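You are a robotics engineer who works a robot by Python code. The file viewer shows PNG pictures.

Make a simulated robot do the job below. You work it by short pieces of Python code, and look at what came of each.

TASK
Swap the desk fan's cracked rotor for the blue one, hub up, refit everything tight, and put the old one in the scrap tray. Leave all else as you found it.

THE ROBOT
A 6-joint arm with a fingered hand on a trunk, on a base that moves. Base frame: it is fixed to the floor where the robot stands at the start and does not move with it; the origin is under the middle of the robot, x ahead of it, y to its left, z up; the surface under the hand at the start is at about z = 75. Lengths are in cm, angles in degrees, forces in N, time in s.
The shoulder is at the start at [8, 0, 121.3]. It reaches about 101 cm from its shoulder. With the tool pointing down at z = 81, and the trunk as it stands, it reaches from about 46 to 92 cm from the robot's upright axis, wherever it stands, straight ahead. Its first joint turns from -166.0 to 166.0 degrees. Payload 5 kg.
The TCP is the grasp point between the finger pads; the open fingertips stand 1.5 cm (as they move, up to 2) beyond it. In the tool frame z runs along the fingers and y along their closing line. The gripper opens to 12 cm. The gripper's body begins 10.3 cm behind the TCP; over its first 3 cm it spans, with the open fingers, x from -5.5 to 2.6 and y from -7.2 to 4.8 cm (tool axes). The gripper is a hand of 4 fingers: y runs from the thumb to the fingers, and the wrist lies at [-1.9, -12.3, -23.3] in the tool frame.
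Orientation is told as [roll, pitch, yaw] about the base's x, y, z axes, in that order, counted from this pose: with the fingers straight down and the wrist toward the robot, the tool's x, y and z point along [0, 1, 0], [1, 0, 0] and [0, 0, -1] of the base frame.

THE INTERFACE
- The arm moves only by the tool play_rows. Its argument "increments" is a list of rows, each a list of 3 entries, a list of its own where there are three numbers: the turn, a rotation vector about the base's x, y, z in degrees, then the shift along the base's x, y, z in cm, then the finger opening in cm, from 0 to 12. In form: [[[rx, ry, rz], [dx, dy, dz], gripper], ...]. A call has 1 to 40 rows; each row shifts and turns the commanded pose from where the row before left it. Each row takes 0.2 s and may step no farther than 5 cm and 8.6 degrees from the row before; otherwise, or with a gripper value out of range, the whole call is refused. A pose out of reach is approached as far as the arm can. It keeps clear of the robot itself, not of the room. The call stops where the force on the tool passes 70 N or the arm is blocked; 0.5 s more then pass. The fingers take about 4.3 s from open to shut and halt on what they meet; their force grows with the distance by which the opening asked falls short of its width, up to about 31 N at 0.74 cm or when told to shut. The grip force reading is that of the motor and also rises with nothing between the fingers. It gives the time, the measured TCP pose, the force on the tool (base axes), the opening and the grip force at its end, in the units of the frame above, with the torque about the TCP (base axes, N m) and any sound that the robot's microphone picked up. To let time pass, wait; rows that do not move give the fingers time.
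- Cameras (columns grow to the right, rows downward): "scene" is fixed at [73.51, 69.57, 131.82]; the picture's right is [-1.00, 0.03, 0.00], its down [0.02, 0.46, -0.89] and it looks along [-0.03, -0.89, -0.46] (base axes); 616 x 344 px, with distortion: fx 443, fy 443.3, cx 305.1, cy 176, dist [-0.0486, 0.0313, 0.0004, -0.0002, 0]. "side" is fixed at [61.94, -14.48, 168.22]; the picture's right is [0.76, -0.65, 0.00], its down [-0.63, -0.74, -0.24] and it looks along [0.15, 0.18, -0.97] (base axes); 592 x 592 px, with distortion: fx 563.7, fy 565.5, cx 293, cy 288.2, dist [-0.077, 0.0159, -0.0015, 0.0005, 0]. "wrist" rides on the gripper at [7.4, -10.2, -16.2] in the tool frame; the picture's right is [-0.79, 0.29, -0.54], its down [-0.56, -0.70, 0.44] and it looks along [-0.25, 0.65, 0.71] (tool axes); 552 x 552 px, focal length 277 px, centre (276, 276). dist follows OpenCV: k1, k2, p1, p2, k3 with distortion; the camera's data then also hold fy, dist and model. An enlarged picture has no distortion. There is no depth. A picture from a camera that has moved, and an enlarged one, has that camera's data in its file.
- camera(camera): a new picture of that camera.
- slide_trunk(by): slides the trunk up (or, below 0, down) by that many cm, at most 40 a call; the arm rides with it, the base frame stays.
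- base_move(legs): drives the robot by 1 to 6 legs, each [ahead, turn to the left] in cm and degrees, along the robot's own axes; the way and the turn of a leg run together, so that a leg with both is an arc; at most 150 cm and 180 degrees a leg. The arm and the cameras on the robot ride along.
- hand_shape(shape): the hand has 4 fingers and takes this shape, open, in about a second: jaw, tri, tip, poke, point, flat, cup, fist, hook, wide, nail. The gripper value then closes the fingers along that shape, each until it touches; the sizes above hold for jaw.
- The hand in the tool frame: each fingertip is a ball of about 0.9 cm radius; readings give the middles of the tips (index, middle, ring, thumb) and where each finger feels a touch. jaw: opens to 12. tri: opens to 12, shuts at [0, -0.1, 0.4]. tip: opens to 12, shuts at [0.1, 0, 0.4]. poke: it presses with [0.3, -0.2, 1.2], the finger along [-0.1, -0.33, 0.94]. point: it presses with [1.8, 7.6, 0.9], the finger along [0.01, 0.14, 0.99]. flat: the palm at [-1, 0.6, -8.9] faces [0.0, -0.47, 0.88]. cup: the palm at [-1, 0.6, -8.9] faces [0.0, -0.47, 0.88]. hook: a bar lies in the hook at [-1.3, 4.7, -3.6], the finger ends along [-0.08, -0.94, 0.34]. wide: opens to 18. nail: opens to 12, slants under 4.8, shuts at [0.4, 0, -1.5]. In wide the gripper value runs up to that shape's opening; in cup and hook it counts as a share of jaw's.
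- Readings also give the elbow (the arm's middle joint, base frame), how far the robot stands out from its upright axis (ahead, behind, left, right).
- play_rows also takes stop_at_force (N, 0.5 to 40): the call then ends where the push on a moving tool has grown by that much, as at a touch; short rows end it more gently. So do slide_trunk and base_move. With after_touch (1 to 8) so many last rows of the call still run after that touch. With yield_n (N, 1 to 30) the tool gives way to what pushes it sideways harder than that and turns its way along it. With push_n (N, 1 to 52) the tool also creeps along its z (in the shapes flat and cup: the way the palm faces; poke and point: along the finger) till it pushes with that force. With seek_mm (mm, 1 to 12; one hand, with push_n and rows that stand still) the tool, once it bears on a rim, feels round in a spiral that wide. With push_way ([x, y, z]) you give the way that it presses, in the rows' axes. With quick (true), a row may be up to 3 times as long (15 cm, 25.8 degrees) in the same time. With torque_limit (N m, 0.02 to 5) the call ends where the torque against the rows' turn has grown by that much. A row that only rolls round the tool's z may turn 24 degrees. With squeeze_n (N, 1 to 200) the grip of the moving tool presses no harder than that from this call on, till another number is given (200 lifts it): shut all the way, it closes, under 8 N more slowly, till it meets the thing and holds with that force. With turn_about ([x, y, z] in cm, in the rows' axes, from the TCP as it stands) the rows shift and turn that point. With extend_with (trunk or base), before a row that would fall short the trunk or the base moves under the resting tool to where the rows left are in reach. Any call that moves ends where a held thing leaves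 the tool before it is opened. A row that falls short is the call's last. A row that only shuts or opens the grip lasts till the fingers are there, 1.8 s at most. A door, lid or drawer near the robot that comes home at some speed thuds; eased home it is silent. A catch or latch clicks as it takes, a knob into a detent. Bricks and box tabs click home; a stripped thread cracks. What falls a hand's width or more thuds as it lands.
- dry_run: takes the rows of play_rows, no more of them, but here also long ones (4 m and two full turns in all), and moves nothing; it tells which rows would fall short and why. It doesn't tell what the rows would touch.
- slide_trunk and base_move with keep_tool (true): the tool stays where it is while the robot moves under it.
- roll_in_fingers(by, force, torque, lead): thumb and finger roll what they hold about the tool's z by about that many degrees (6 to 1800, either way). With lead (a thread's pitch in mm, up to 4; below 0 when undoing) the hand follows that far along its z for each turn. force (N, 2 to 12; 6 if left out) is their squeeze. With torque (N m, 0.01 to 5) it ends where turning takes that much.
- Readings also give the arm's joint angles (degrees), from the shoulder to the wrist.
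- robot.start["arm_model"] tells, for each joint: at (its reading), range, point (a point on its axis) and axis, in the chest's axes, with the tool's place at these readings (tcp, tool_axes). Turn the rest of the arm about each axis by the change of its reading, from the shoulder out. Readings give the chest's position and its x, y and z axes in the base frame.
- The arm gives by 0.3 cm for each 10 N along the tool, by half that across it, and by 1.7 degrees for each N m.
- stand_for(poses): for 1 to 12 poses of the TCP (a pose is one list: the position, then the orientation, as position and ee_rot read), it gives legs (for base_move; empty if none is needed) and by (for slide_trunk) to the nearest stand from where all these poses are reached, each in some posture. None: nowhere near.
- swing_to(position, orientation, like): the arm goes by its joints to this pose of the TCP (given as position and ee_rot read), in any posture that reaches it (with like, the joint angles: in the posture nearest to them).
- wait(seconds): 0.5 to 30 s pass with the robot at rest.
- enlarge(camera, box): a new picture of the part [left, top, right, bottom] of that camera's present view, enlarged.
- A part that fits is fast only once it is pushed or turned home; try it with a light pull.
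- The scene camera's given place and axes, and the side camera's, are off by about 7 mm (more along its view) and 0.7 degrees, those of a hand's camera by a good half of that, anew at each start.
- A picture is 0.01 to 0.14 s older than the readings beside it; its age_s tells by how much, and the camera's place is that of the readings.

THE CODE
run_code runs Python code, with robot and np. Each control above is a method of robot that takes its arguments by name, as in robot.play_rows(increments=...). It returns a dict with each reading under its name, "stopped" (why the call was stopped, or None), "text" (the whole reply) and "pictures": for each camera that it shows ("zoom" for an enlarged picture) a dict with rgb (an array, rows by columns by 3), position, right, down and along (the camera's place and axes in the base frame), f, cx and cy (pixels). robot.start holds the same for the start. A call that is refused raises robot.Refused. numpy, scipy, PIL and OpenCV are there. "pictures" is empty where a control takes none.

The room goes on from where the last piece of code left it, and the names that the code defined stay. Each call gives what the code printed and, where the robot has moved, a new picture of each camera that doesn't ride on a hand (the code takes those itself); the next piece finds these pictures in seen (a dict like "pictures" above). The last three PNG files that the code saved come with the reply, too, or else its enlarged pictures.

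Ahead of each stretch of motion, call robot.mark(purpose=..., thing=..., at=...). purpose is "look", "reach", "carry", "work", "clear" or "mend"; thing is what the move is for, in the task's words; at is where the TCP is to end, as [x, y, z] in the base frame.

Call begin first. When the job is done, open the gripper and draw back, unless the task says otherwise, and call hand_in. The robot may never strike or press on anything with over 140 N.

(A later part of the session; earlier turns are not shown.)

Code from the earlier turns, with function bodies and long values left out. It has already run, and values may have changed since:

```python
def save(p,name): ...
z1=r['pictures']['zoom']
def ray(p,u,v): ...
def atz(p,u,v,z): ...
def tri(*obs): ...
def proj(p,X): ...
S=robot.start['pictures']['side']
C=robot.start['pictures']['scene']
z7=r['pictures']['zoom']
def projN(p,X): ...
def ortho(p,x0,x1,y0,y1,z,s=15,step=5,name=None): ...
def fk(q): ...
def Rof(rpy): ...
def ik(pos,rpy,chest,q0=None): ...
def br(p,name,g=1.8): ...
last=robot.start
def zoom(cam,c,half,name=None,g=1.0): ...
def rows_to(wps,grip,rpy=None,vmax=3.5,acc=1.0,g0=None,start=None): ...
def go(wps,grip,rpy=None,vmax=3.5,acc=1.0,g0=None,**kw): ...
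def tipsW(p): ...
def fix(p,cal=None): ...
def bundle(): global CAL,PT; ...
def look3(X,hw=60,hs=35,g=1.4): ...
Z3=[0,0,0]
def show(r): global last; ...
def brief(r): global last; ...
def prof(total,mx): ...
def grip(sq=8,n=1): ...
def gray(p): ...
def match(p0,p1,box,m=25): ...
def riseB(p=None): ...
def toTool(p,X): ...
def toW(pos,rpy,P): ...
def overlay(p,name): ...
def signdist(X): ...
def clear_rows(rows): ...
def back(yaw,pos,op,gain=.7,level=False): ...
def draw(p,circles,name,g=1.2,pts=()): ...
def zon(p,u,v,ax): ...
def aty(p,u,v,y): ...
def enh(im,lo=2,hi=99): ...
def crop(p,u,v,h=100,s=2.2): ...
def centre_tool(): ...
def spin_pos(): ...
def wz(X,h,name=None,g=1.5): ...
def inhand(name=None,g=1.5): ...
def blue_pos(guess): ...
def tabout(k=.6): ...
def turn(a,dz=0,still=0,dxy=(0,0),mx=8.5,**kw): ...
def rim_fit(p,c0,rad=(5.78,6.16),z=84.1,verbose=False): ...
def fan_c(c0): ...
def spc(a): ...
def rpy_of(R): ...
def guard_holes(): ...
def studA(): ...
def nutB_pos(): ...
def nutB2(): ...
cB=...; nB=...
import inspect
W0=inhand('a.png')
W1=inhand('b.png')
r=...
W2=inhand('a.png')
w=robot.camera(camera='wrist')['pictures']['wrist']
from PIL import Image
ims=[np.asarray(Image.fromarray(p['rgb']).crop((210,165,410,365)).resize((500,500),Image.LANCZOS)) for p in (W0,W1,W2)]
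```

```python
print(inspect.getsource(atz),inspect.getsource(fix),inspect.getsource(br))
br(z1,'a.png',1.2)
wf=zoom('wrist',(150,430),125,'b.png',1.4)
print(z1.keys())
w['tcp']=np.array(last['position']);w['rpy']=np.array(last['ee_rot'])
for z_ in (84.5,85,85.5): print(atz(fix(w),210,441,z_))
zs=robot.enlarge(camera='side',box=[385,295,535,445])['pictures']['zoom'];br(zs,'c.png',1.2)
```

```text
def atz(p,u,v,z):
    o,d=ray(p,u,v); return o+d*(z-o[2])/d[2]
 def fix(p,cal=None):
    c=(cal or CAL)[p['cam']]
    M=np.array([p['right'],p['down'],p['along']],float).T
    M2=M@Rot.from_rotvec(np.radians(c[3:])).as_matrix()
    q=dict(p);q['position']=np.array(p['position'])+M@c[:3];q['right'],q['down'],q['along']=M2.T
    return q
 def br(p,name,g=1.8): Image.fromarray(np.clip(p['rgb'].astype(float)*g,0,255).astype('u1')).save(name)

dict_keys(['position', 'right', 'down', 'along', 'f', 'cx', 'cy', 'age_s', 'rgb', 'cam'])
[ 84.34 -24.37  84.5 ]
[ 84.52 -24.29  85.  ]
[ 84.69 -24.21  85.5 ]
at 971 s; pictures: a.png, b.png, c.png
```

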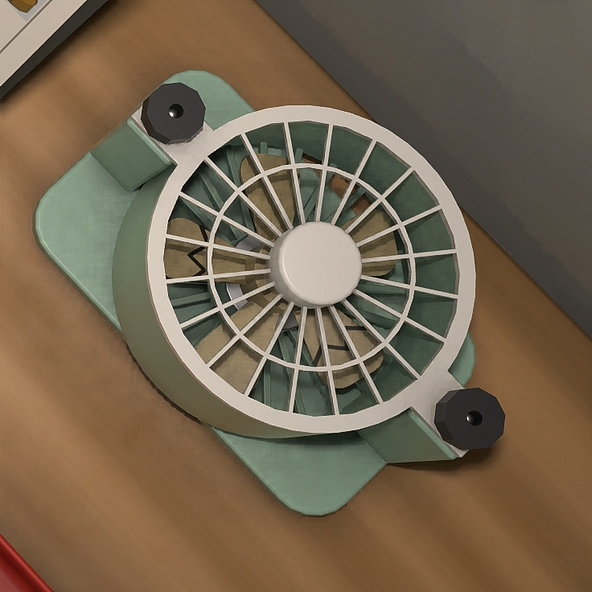

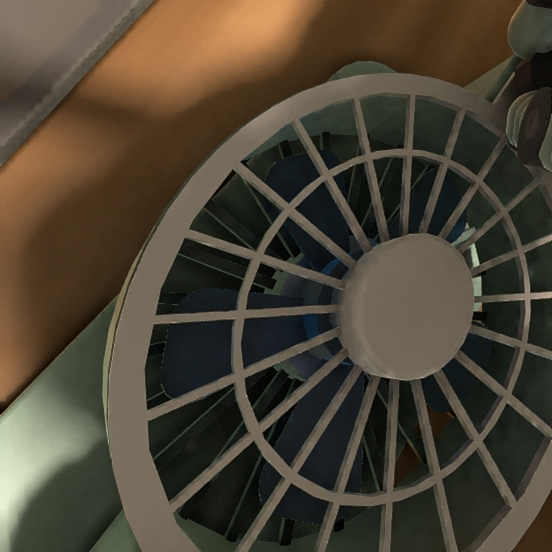

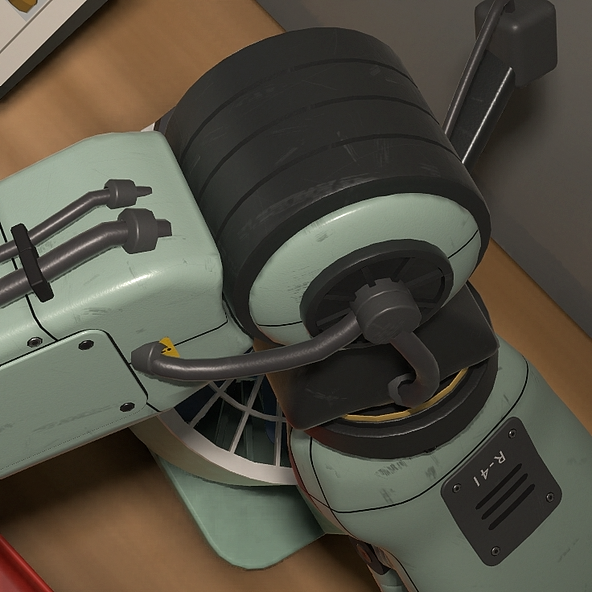

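```python
p=np.array(last['position'])
up=[[Z3,[0,0,.8],4.0],[Z3,[0,0,1.6],4.5]]
rest=rows_to([p+[-1,.3,5.5],[69,-27,98]],12,rpy=[0,0,-20],vmax=2.2,acc=1.2,g0=4.5,start=p+[0,0,2.4])
rows=[[Z3,Z3,3.6]]+up+rest
print(len(rows),np.round(clear_rows(rows),1))
for r_ in rows: print(np.round(r_[0],1),np.round(r_[1],2),round(r_[2],1))
print(robot.dry_run(increments=rows)['text'])
```

```text
14 [ 8.1  8.2  8.7  8.6  9.1 10.2 12.1 14.5 17.1 19.9 20.4 20.4 20.4 20.4]
[0 0 0] [0 0 0] 3.6
[0 0 0] [0.  0.  0.8] 4.0
[0 0 0] [0.  0.  1.6] 4.5
[0.  0.  3.8] [-0.23  0.07  1.03] 4.9
[0.  0.  6.9] [-0.62  0.19  1.82] 5.6
[0.  0.  6.9] [-1.1   0.35  1.55] 6.4
[0.  0.  6.9] [-1.32  0.44  1.35] 7.1
[0.  0.  6.9] [-1.47  0.51  1.15] 7.9
[0.  0.  6.9] [-1.6   0.56  0.94] 8.6
[0.  0.  6.9] [-1.69  0.6   0.74] 9.4
[0.  0.  6.9] [-1.75  0.62  0.54] 10.1
[0.  0.  6.9] [-1.79  0.64  0.35] 10.9
[0.  0.  6.9] [-1.82  0.65  0.17] 11.6
[0.  0.  3.8] [-0.99  0.36  0.02] 12.0
every row is in reach
fingertips at the last pose, as now bent (base frame): [[70.5, -26.4, 97.4], [70.0, -28.6, 97.4], [67.3, -30.0, 105.6], [67.5, -26.6, 97.5]]
at 971 s; pictures: scene, side
```

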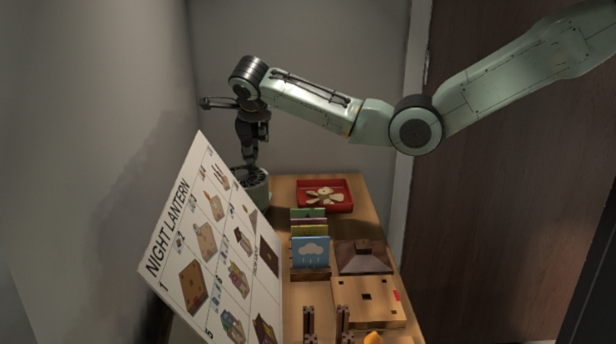

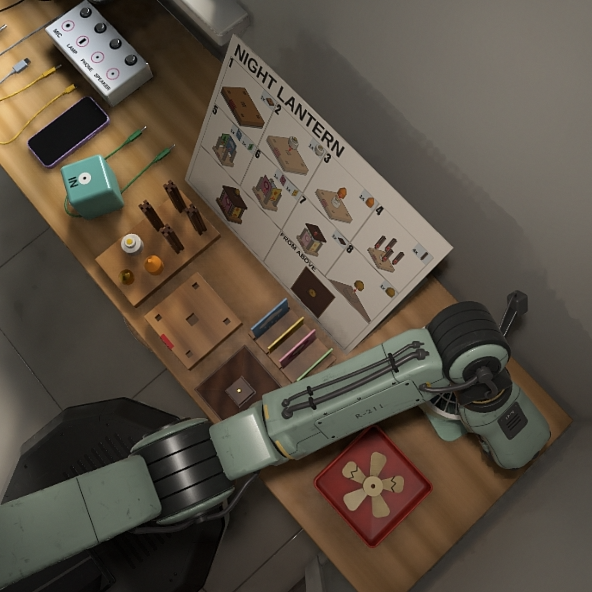

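```python
robot.mark(purpose='clear',thing='far guard nut',at=[69,-27,98])
r=brief(robot.play_rows(increments=rows))
zs=robot.enlarge(camera='side',box=[385,295,535,445])['pictures']['zoom'];zs['cam']='side';br(zs,'a.png',1.2)
b=wz([84.6,-24.4,82],95,'b.png',1.3)
c=zoom('scene',proj(fix(C),[84.6,-24.4,83]),40,'c.png',1.6)
```

```text
t 974.9 p [69.04, -27.1, 97.73] rot [-0.2, -0.3, -20.4] F [0.0, 0.3, 0.6] T [-0.01, 0.03, -0.02] w 11.14 g 0.1  []
at 975 s; pictures: scene, side, a.png, b.png, c.png
```

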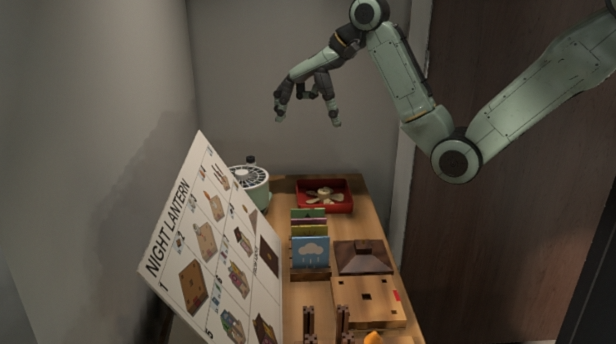

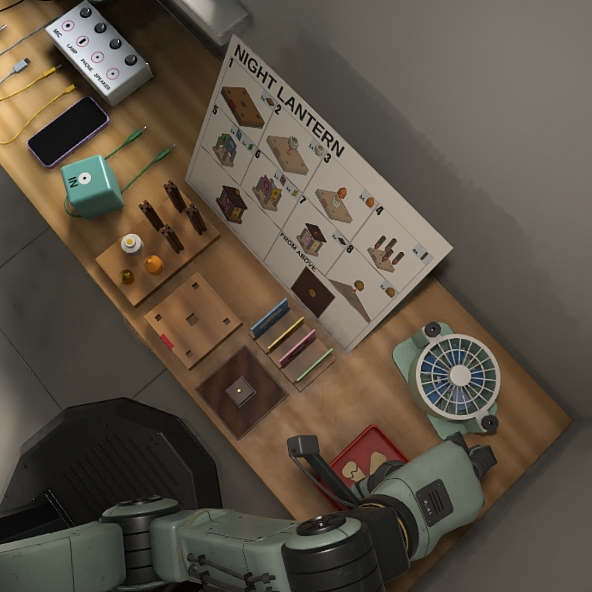

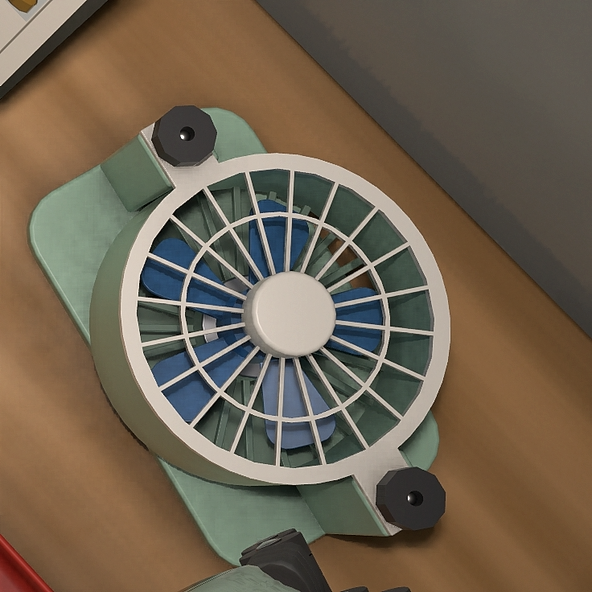

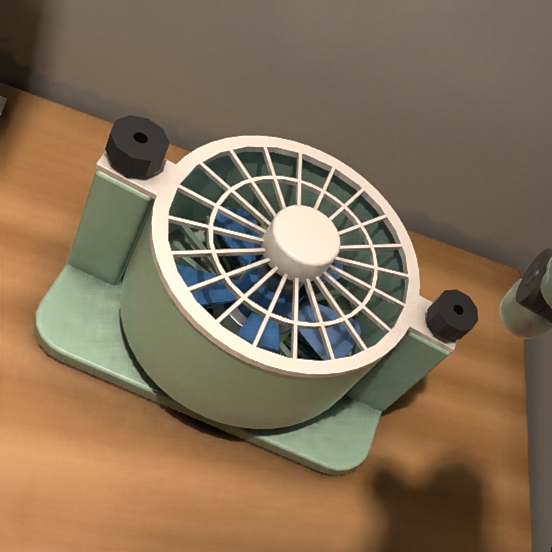

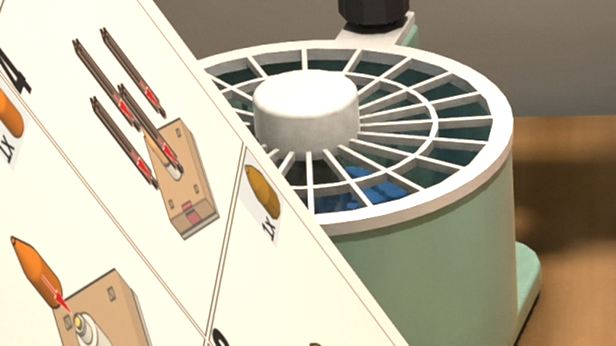

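```python
s=robot.camera(camera='side')['pictures']['side']
Image.fromarray(np.hstack([S['rgb'],s['rgb']])).save('a.png')
n1=wz([86.2,-16.8,85],18);n2=wz([83.2,-32.1,85],18);n3=wz([65,-28.7,76],110)
Image.fromarray(np.clip(np.hstack([n1['rgb'],n2['rgb'],n3['rgb']])*1.4,0,255).astype('u1')).save('b.png')
c=zoom('scene',(324,196),40,'c.png',1.5)
for nm,a_,b_ in (('A',(176,111),(187,134)),('B',(473,418),(415,498)),('C',(322,263),(295,314))):
    print(nm,atz(fix(z1),*a_,86),atz(fix(zs),*b_,86))
```

```text
A [ 86.57 -16.02  86.  ] [ 86.26 -16.94  86.  ]
B [ 86.85 -31.61  86.  ] [ 83.14 -32.23  86.  ]
C [ 86.68 -23.84  86.  ] [ 84.55 -24.54  86.  ]
at 975 s; pictures: a.png, b.png, c.png
```

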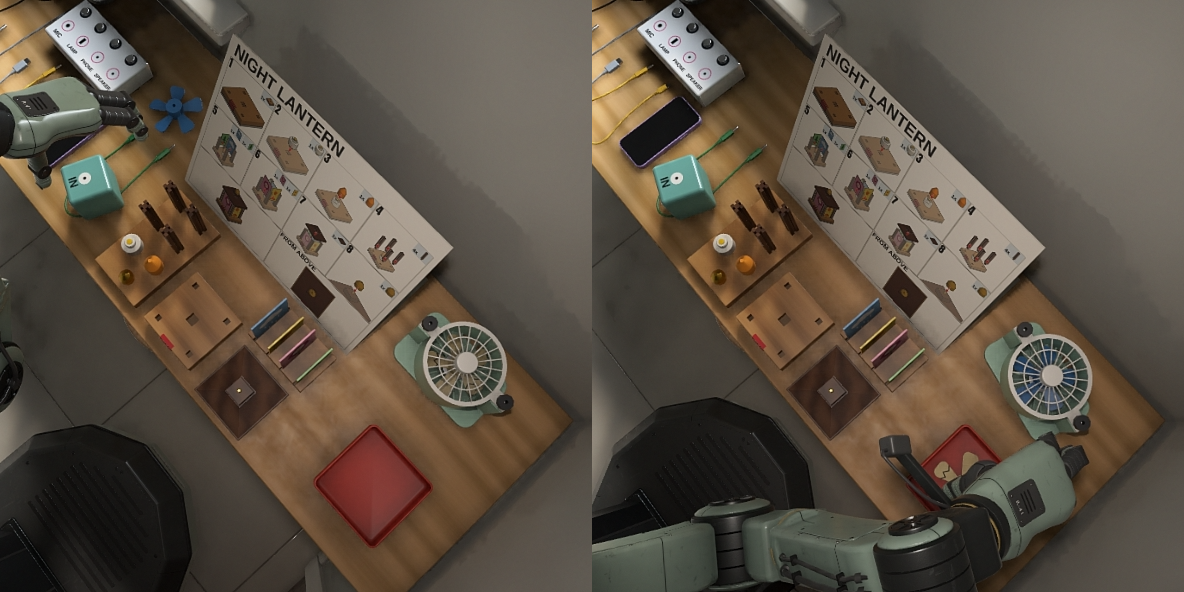

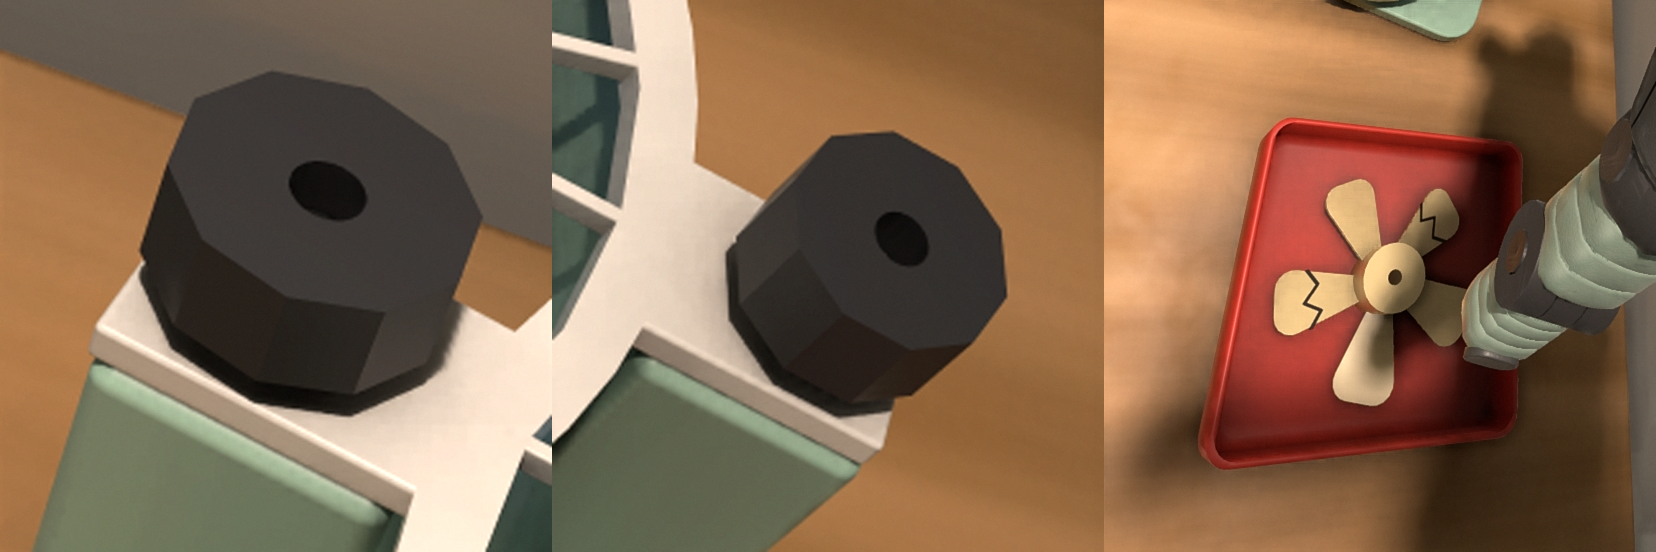

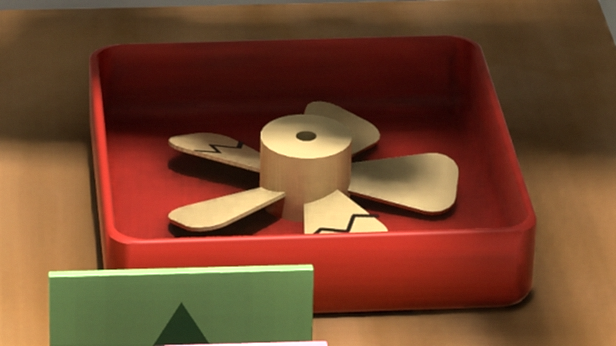

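```python
pics=[(k,v) for k,v in list(globals().items()) if isinstance(v,dict) and 'rgb' in v]
print([(k,v.get('cam'),np.round(v['tcp'],1).tolist() if 'tcp' in v else None) for k,v in pics])
from PIL import ImageDraw
T=220;n=len(pics);cols=8;rows_=(n+cols-1)//cols
sheet=Image.new('RGB',(T*cols,T*rows_))
for i,(k,v) in enumerate(pics):
    im=Image.fromarray(np.clip(v['rgb']*1.3,0,255).astype('u1'));im.thumbnail((T,T));ImageDraw.Draw(im).text((3,3),k,fill=(255,255,0));sheet.paste(im,(T*(i%cols),T*(i//cols)))
sheet.save('a.png')
print(tri((fix(zs),187,134),(fix(n1),328,190)),tri((fix(zs),415,498),(fix(n2),902-552,239)))
```

```text
[('z1', 'side', None), ('z2', 'side', None), ('z3', 'scene', None), ('S', 'side', None), ('C', 'scene', None), ('z4', 'side', None), ('z5', 'side', None), ('w0', 'wrist', None), ('z6', 'wrist', None), ('z7', 'scene', None), ('z8', 'side', None), ('z9', 'side', None), ('z', 'side', [83.3, -31.9, 86.0]), ('q', 'side', [86.4, -16.2, 85.9]), ('za', 'side', None), ('zb', 'scene', None), ('zc', 'side', None), ('b', 'wrist', [69.0, -27.1, 97.7]), ('zp', 'wrist', None), ('zq', 'side', None), ('w1', 'wrist', None), ('y1', 'wrist', [74.8, 32.0, 106.4]), ('y2', 'wrist', [74.8, 32.0, 106.4]), ('y3', 'scene', [74.8, 32.0, 106.4]), ('w2', 'wrist', None), ('y4', 'scene', [87.7, -32.5, 88.7]), ('y5', 'side', [87.7, -32.5, 88.7]), ('y6', 'wrist', [87.7, -32.5, 88.7]), ('y7', 'wrist', [87.7, -32.5, 88.7]), ('y8', 'wrist', [87.7, -32.5, 88.7]), ('F1', 'side', [62.6, -15.9, 76.5]), ('F2', 'side', [68.6, -15.9, 76.5]), ('F3', 'scene', [68.6, -15.9, 76.5]), ('f2', 'side', [68.6, -15.9, 76.5]), ('f3', 'scene', [68.6, -15.9, 76.5]), ('F4', 'side', [60.6, 9.3, 79.6]), ('F5', 'side', [60.6, 9.3, 79.6]), ('f4', 'side', [60.6, 9.3, 79.6]), ('f5', 'side', [60.6, 9.3, 79.6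]), ('H1', 'scene', [60.6, 9.3, 79.6]), ('h1', 'scene', [60.6, 9.3, 79.6]), ('c', 'scene', [69.0, -27.1, 97.7]), ('F6', 'side', [86.0, -24.9, 87.7]), ('F7', 'side', [86.0, -24.9, 87.7]), ('o8', 'wrist', [86.0, -24.9, 87.7]), ('f7', 'side', [86.0, -24.9, 87.7]), ('F8', 'scene', [86.0, -25.0, 87.7]), ('o9', 'scene', [86.0, -25.0, 87.7]), ('_', 'side', [86.1, -16.4, 86.1]), ('w', 'wrist', [83.4, -32.0, 86.0]), ('P9', 'wrist', [74.6, -16.0, 76.4]), ('Q1', 'wrist', [74.6, -16.0, 76.4]), ('F9', 'side', [74.6, -16.0, 76.4]), ('F10', 'side', [74.6, -16.0, 76.4]), ('Q1b', 'wrist', [74.3, -16.0, 78.0]), ('PK', 'side', [85.3, -24.1, 83.7]), ('pk', 'side', [85.3, -24.1, 83.7]), ('fz', 'side', None), ('F11', 'side', [64.9, -28.7, 78.0]), ('T1', 'side', [64.8, -28.6, 78.1]), ('T2', 'scene', [64.8, -28.6, 78.1]), ('B1', 'wrist', [81.9, 42.9, 79.5]), ('B1s', 'side', [81.9, 42.9, 79.5]), ('B2', 'wrist', [81.9, 42.8, 77.6]), ('B3', 'wrist', [82.0, 42.9, 79.6]), ('B3s', 'side', [82.0, 42.9, 79.6]), ('U1', 'wrist', [74.5, -16.3, 77.9]), ('F12', 'side', [74.5, -16.3, 77.9]), ('U1c', 'scene', [74.5, -16.3, 77.9]), ('U2', 'wrist', [74.5, -16.0, 76.6]), ('U3', 'wrist', [74.6, -16.1, 78.5]), ('U3c', 'scene', [74.6, -16.1, 78.5]), ('U4s', 'side', [85.1, -24.2, 85.1]), ('U5s', 'side', [85.2, -24.1, 83.6]), ('F13', 'side', [60.5, 9.6, 80.7]), ('F14', 'scene', [60.8, 9.6, 81.2]), ('V3s', 'side', [85.0, -23.8, 88.2]), ('V4', 'wrist', [85.2, -24.0, 86.1]), ('W1', 'wrist', [83.3, -31.9, 86.0]), ('F15', 'side', [68.4, -16.0, 77.7]), ('W2', 'wrist', [83.4, -32.0, 86.0]), ('W3', 'wrist', [86.1, -16.5, 87.9]), ('W3s', 'side', [86.1, -16.5, 87.9]), ('s', None, None), ('W4', 'wrist', [86.0, -16.3, 87.3]), ('W4s', 'side', [86.0, -16.3, 87.3]), ('W5', 'wrist', [86.0, -16.2, 86.5]), ('W5s', 'side', [86.0, -16.2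, 86.5]), ('WA0', 'wrist', [86.0, -16.5, 86.0]), ('WA', 'wrist', [86.1, -16.4, 86.0]), ('WB', 'wrist', [83.2, -32.0, 86.0]), ('G1', 'side', [86.2, -16.4, 86.1]), ('WC', 'wrist', [86.2, -16.6, 85.8]), ('G2', 'side', [86.4, -16.2, 85.9]), ('WD', 'wrist', [85.8, -17.0, 86.1]), ('X1', 'wrist', [62.4, -16.2, 77.6]), ('F16', 'side', [62.4, -16.2, 77.6]), ('F17', 'scene', [62.4, -16.2, 77.6]), ('X3', 'wrist', [83.3, -32.1, 87.7]), ('X3s', 'side', [83.3, -32.1, 87.7]), ('X3c', 'scene', [83.3, -32.1, 87.7]), ('TBs', 'side', [83.1, -32.0, 86.4]), ('TBc', 'scene', [83.1, -32.0, 86.4]), ('W0', 'wrist', [83.2, -32.0, 86.0]), ('wf', 'wrist', [83.4, -32.0, 86.0]), ('zs', 'side', None), ('n1', 'wrist', [69.0, -27.1, 97.7]), ('n2', 'wrist', [69.0, -27.1, 97.7]), ('n3', 'wrist', [69.0, -27.1, 97.7])]
(array([ 86.22, -16.95,  86.14]), [0.015235093931490192, 0.015235093931493228]) (array([ 83.1 , -32.22,  86.12]), [0.01376552063211161, 0.013765520632114591])
at 975 s; pictures: none, as the robot has not moved
```

```python
names=['z3','z7','z8','y1','y2','y3','y4','y5','y6','y7','y8','n2']
T=480;sheet=Image.new('RGB',(T*4,T*3))
for i,k in enumerate(names):
    im=Image.fromarray(np.clip(globals()[k]['rgb']*1.4,0,255).astype('u1'));im.thumbnail((T,T));ImageDraw.Draw(im).text((3,3),k,fill=(255,255,0));sheet.paste(im,(T*(i%4),T*(i//4)))
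sheet.save('b.png')
```

```text
at 975 s; pictures: b.png
```

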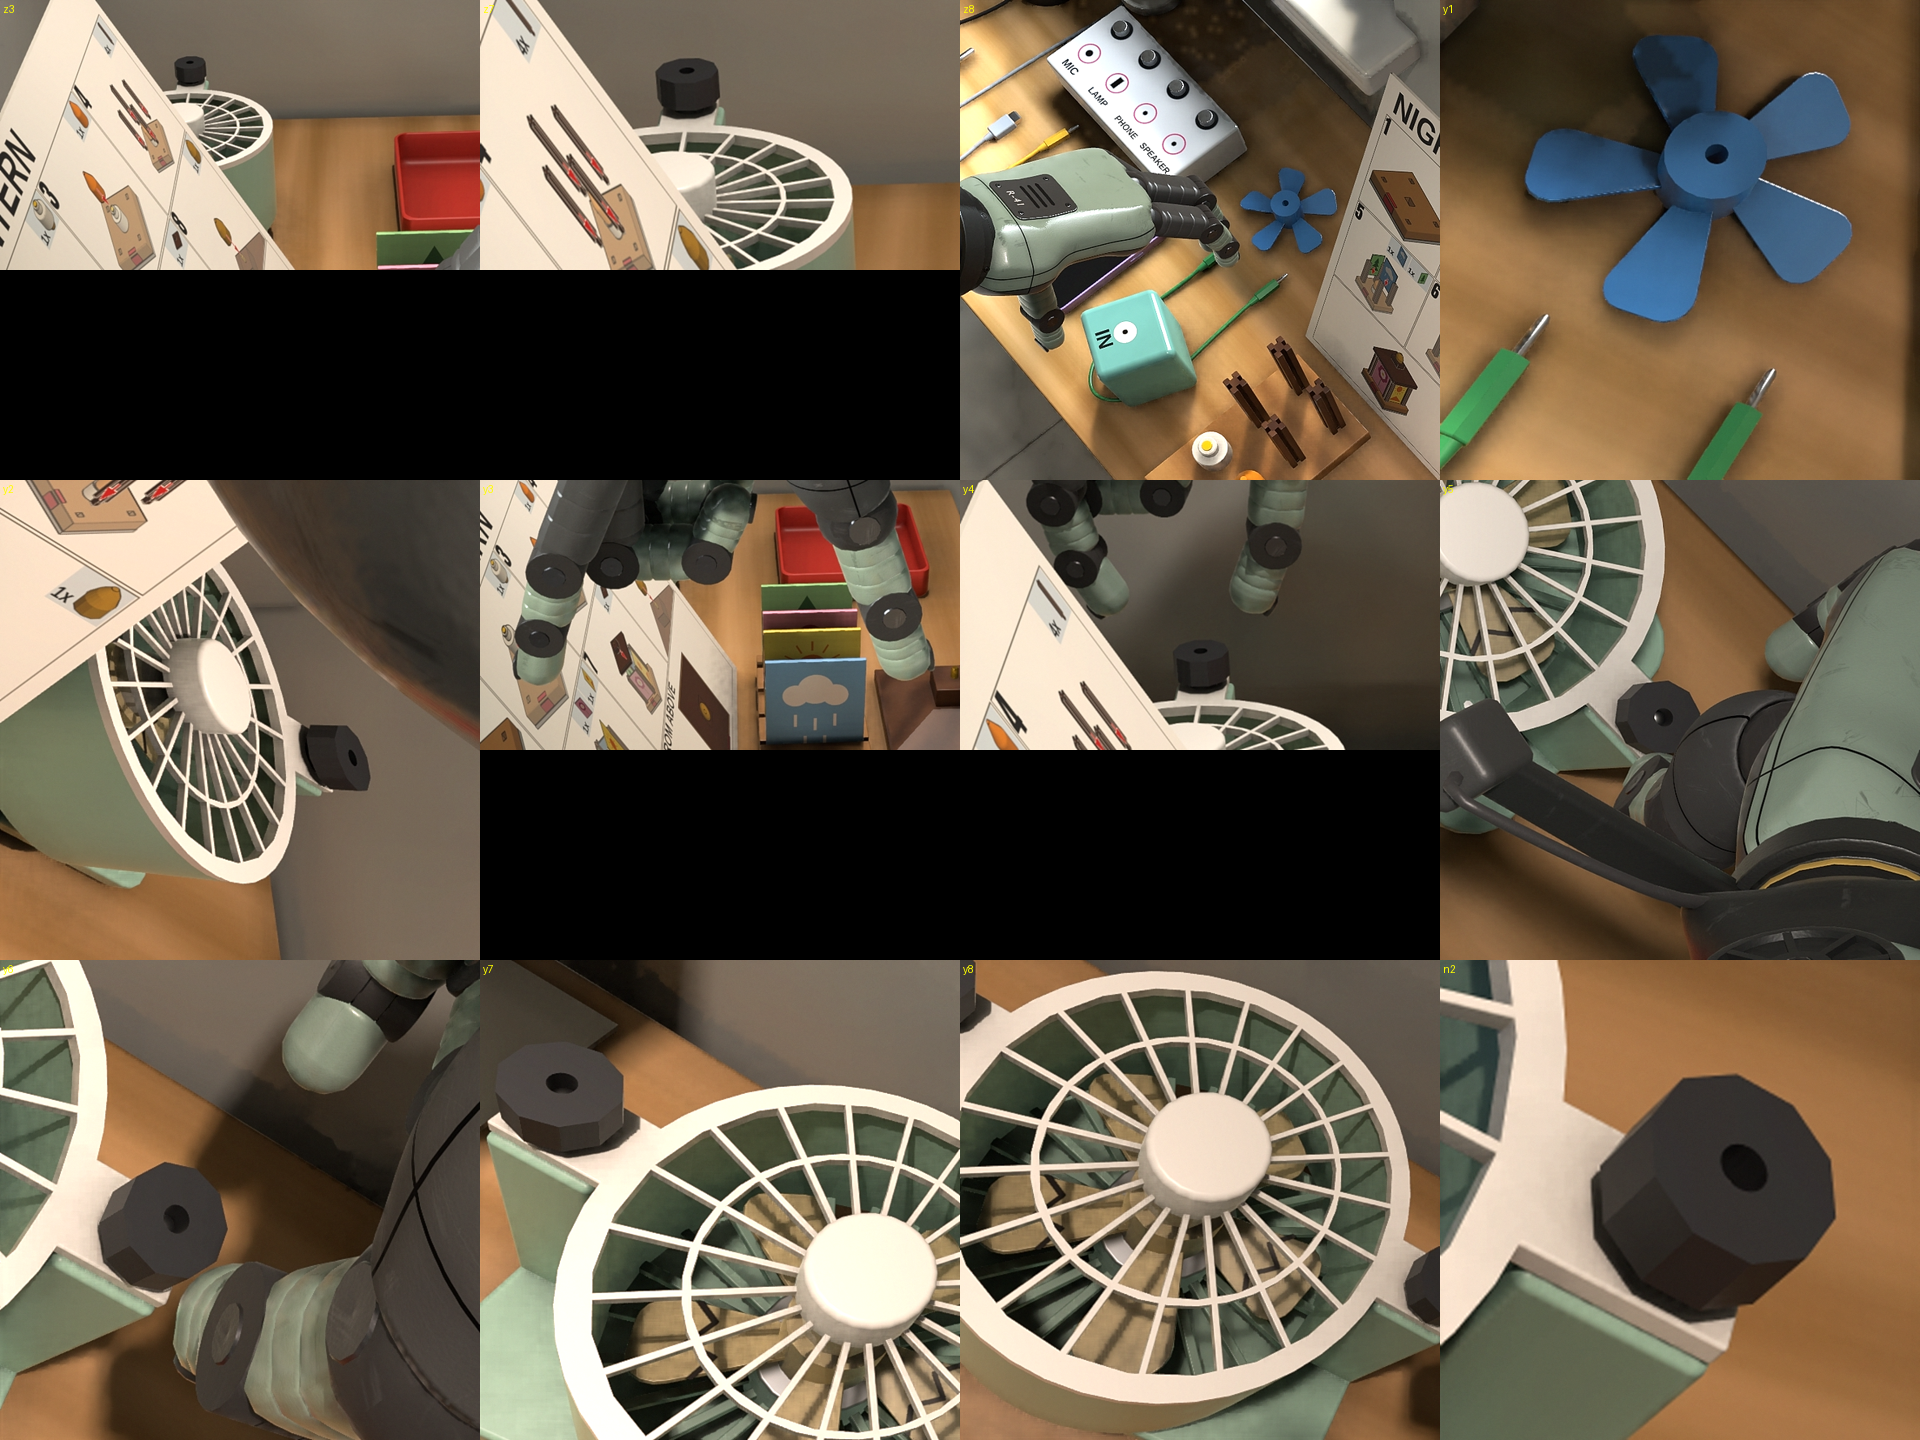

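```python
cn=zoom('scene',proj(fix(C),[83.1,-32.2,85.5]),308*443/z7['f'])
a_=proj(fix(z7),[86.85,-31.61,86]);b_=proj(fix(cn),[83.14,-32.23,86])
def cr(p,u,h=70): 
    return np.asarray(Image.fromarray(np.clip(p['rgb']*1.7,0,255).astype('u1')).transform((700,700),Image.EXTENT,(u[0]-h,u[1]-h+25,u[0]+h,u[1]+h+25),Image.BICUBIC))
Image.fromarray(np.hstack([cr(z7,a_),cr(cn,b_)])).save('a.png');print(z7['f'],cn['f'],a_,b_)
```

```text
3825.0 3831.0 [266.99  90.39] [306.92 158.17]
at 975 s; pictures: a.png
```

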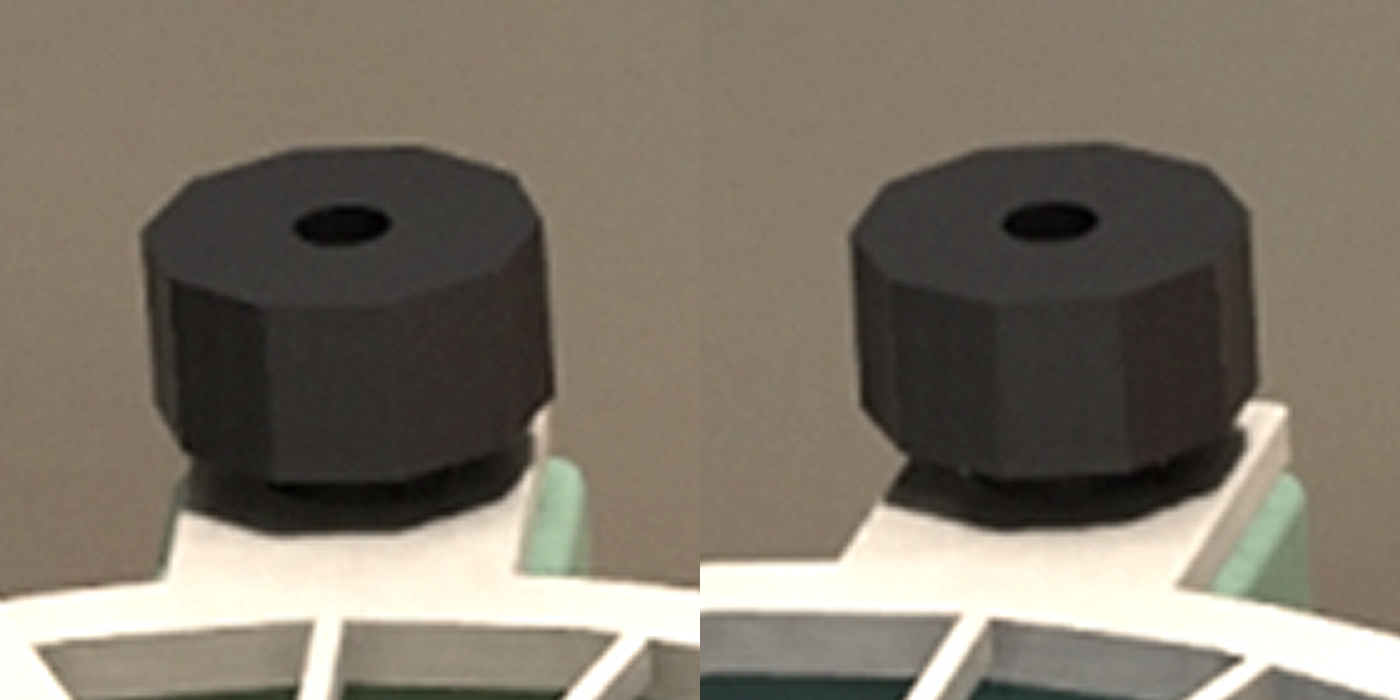

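Request:
hand_in()

```text
Handed in.
```

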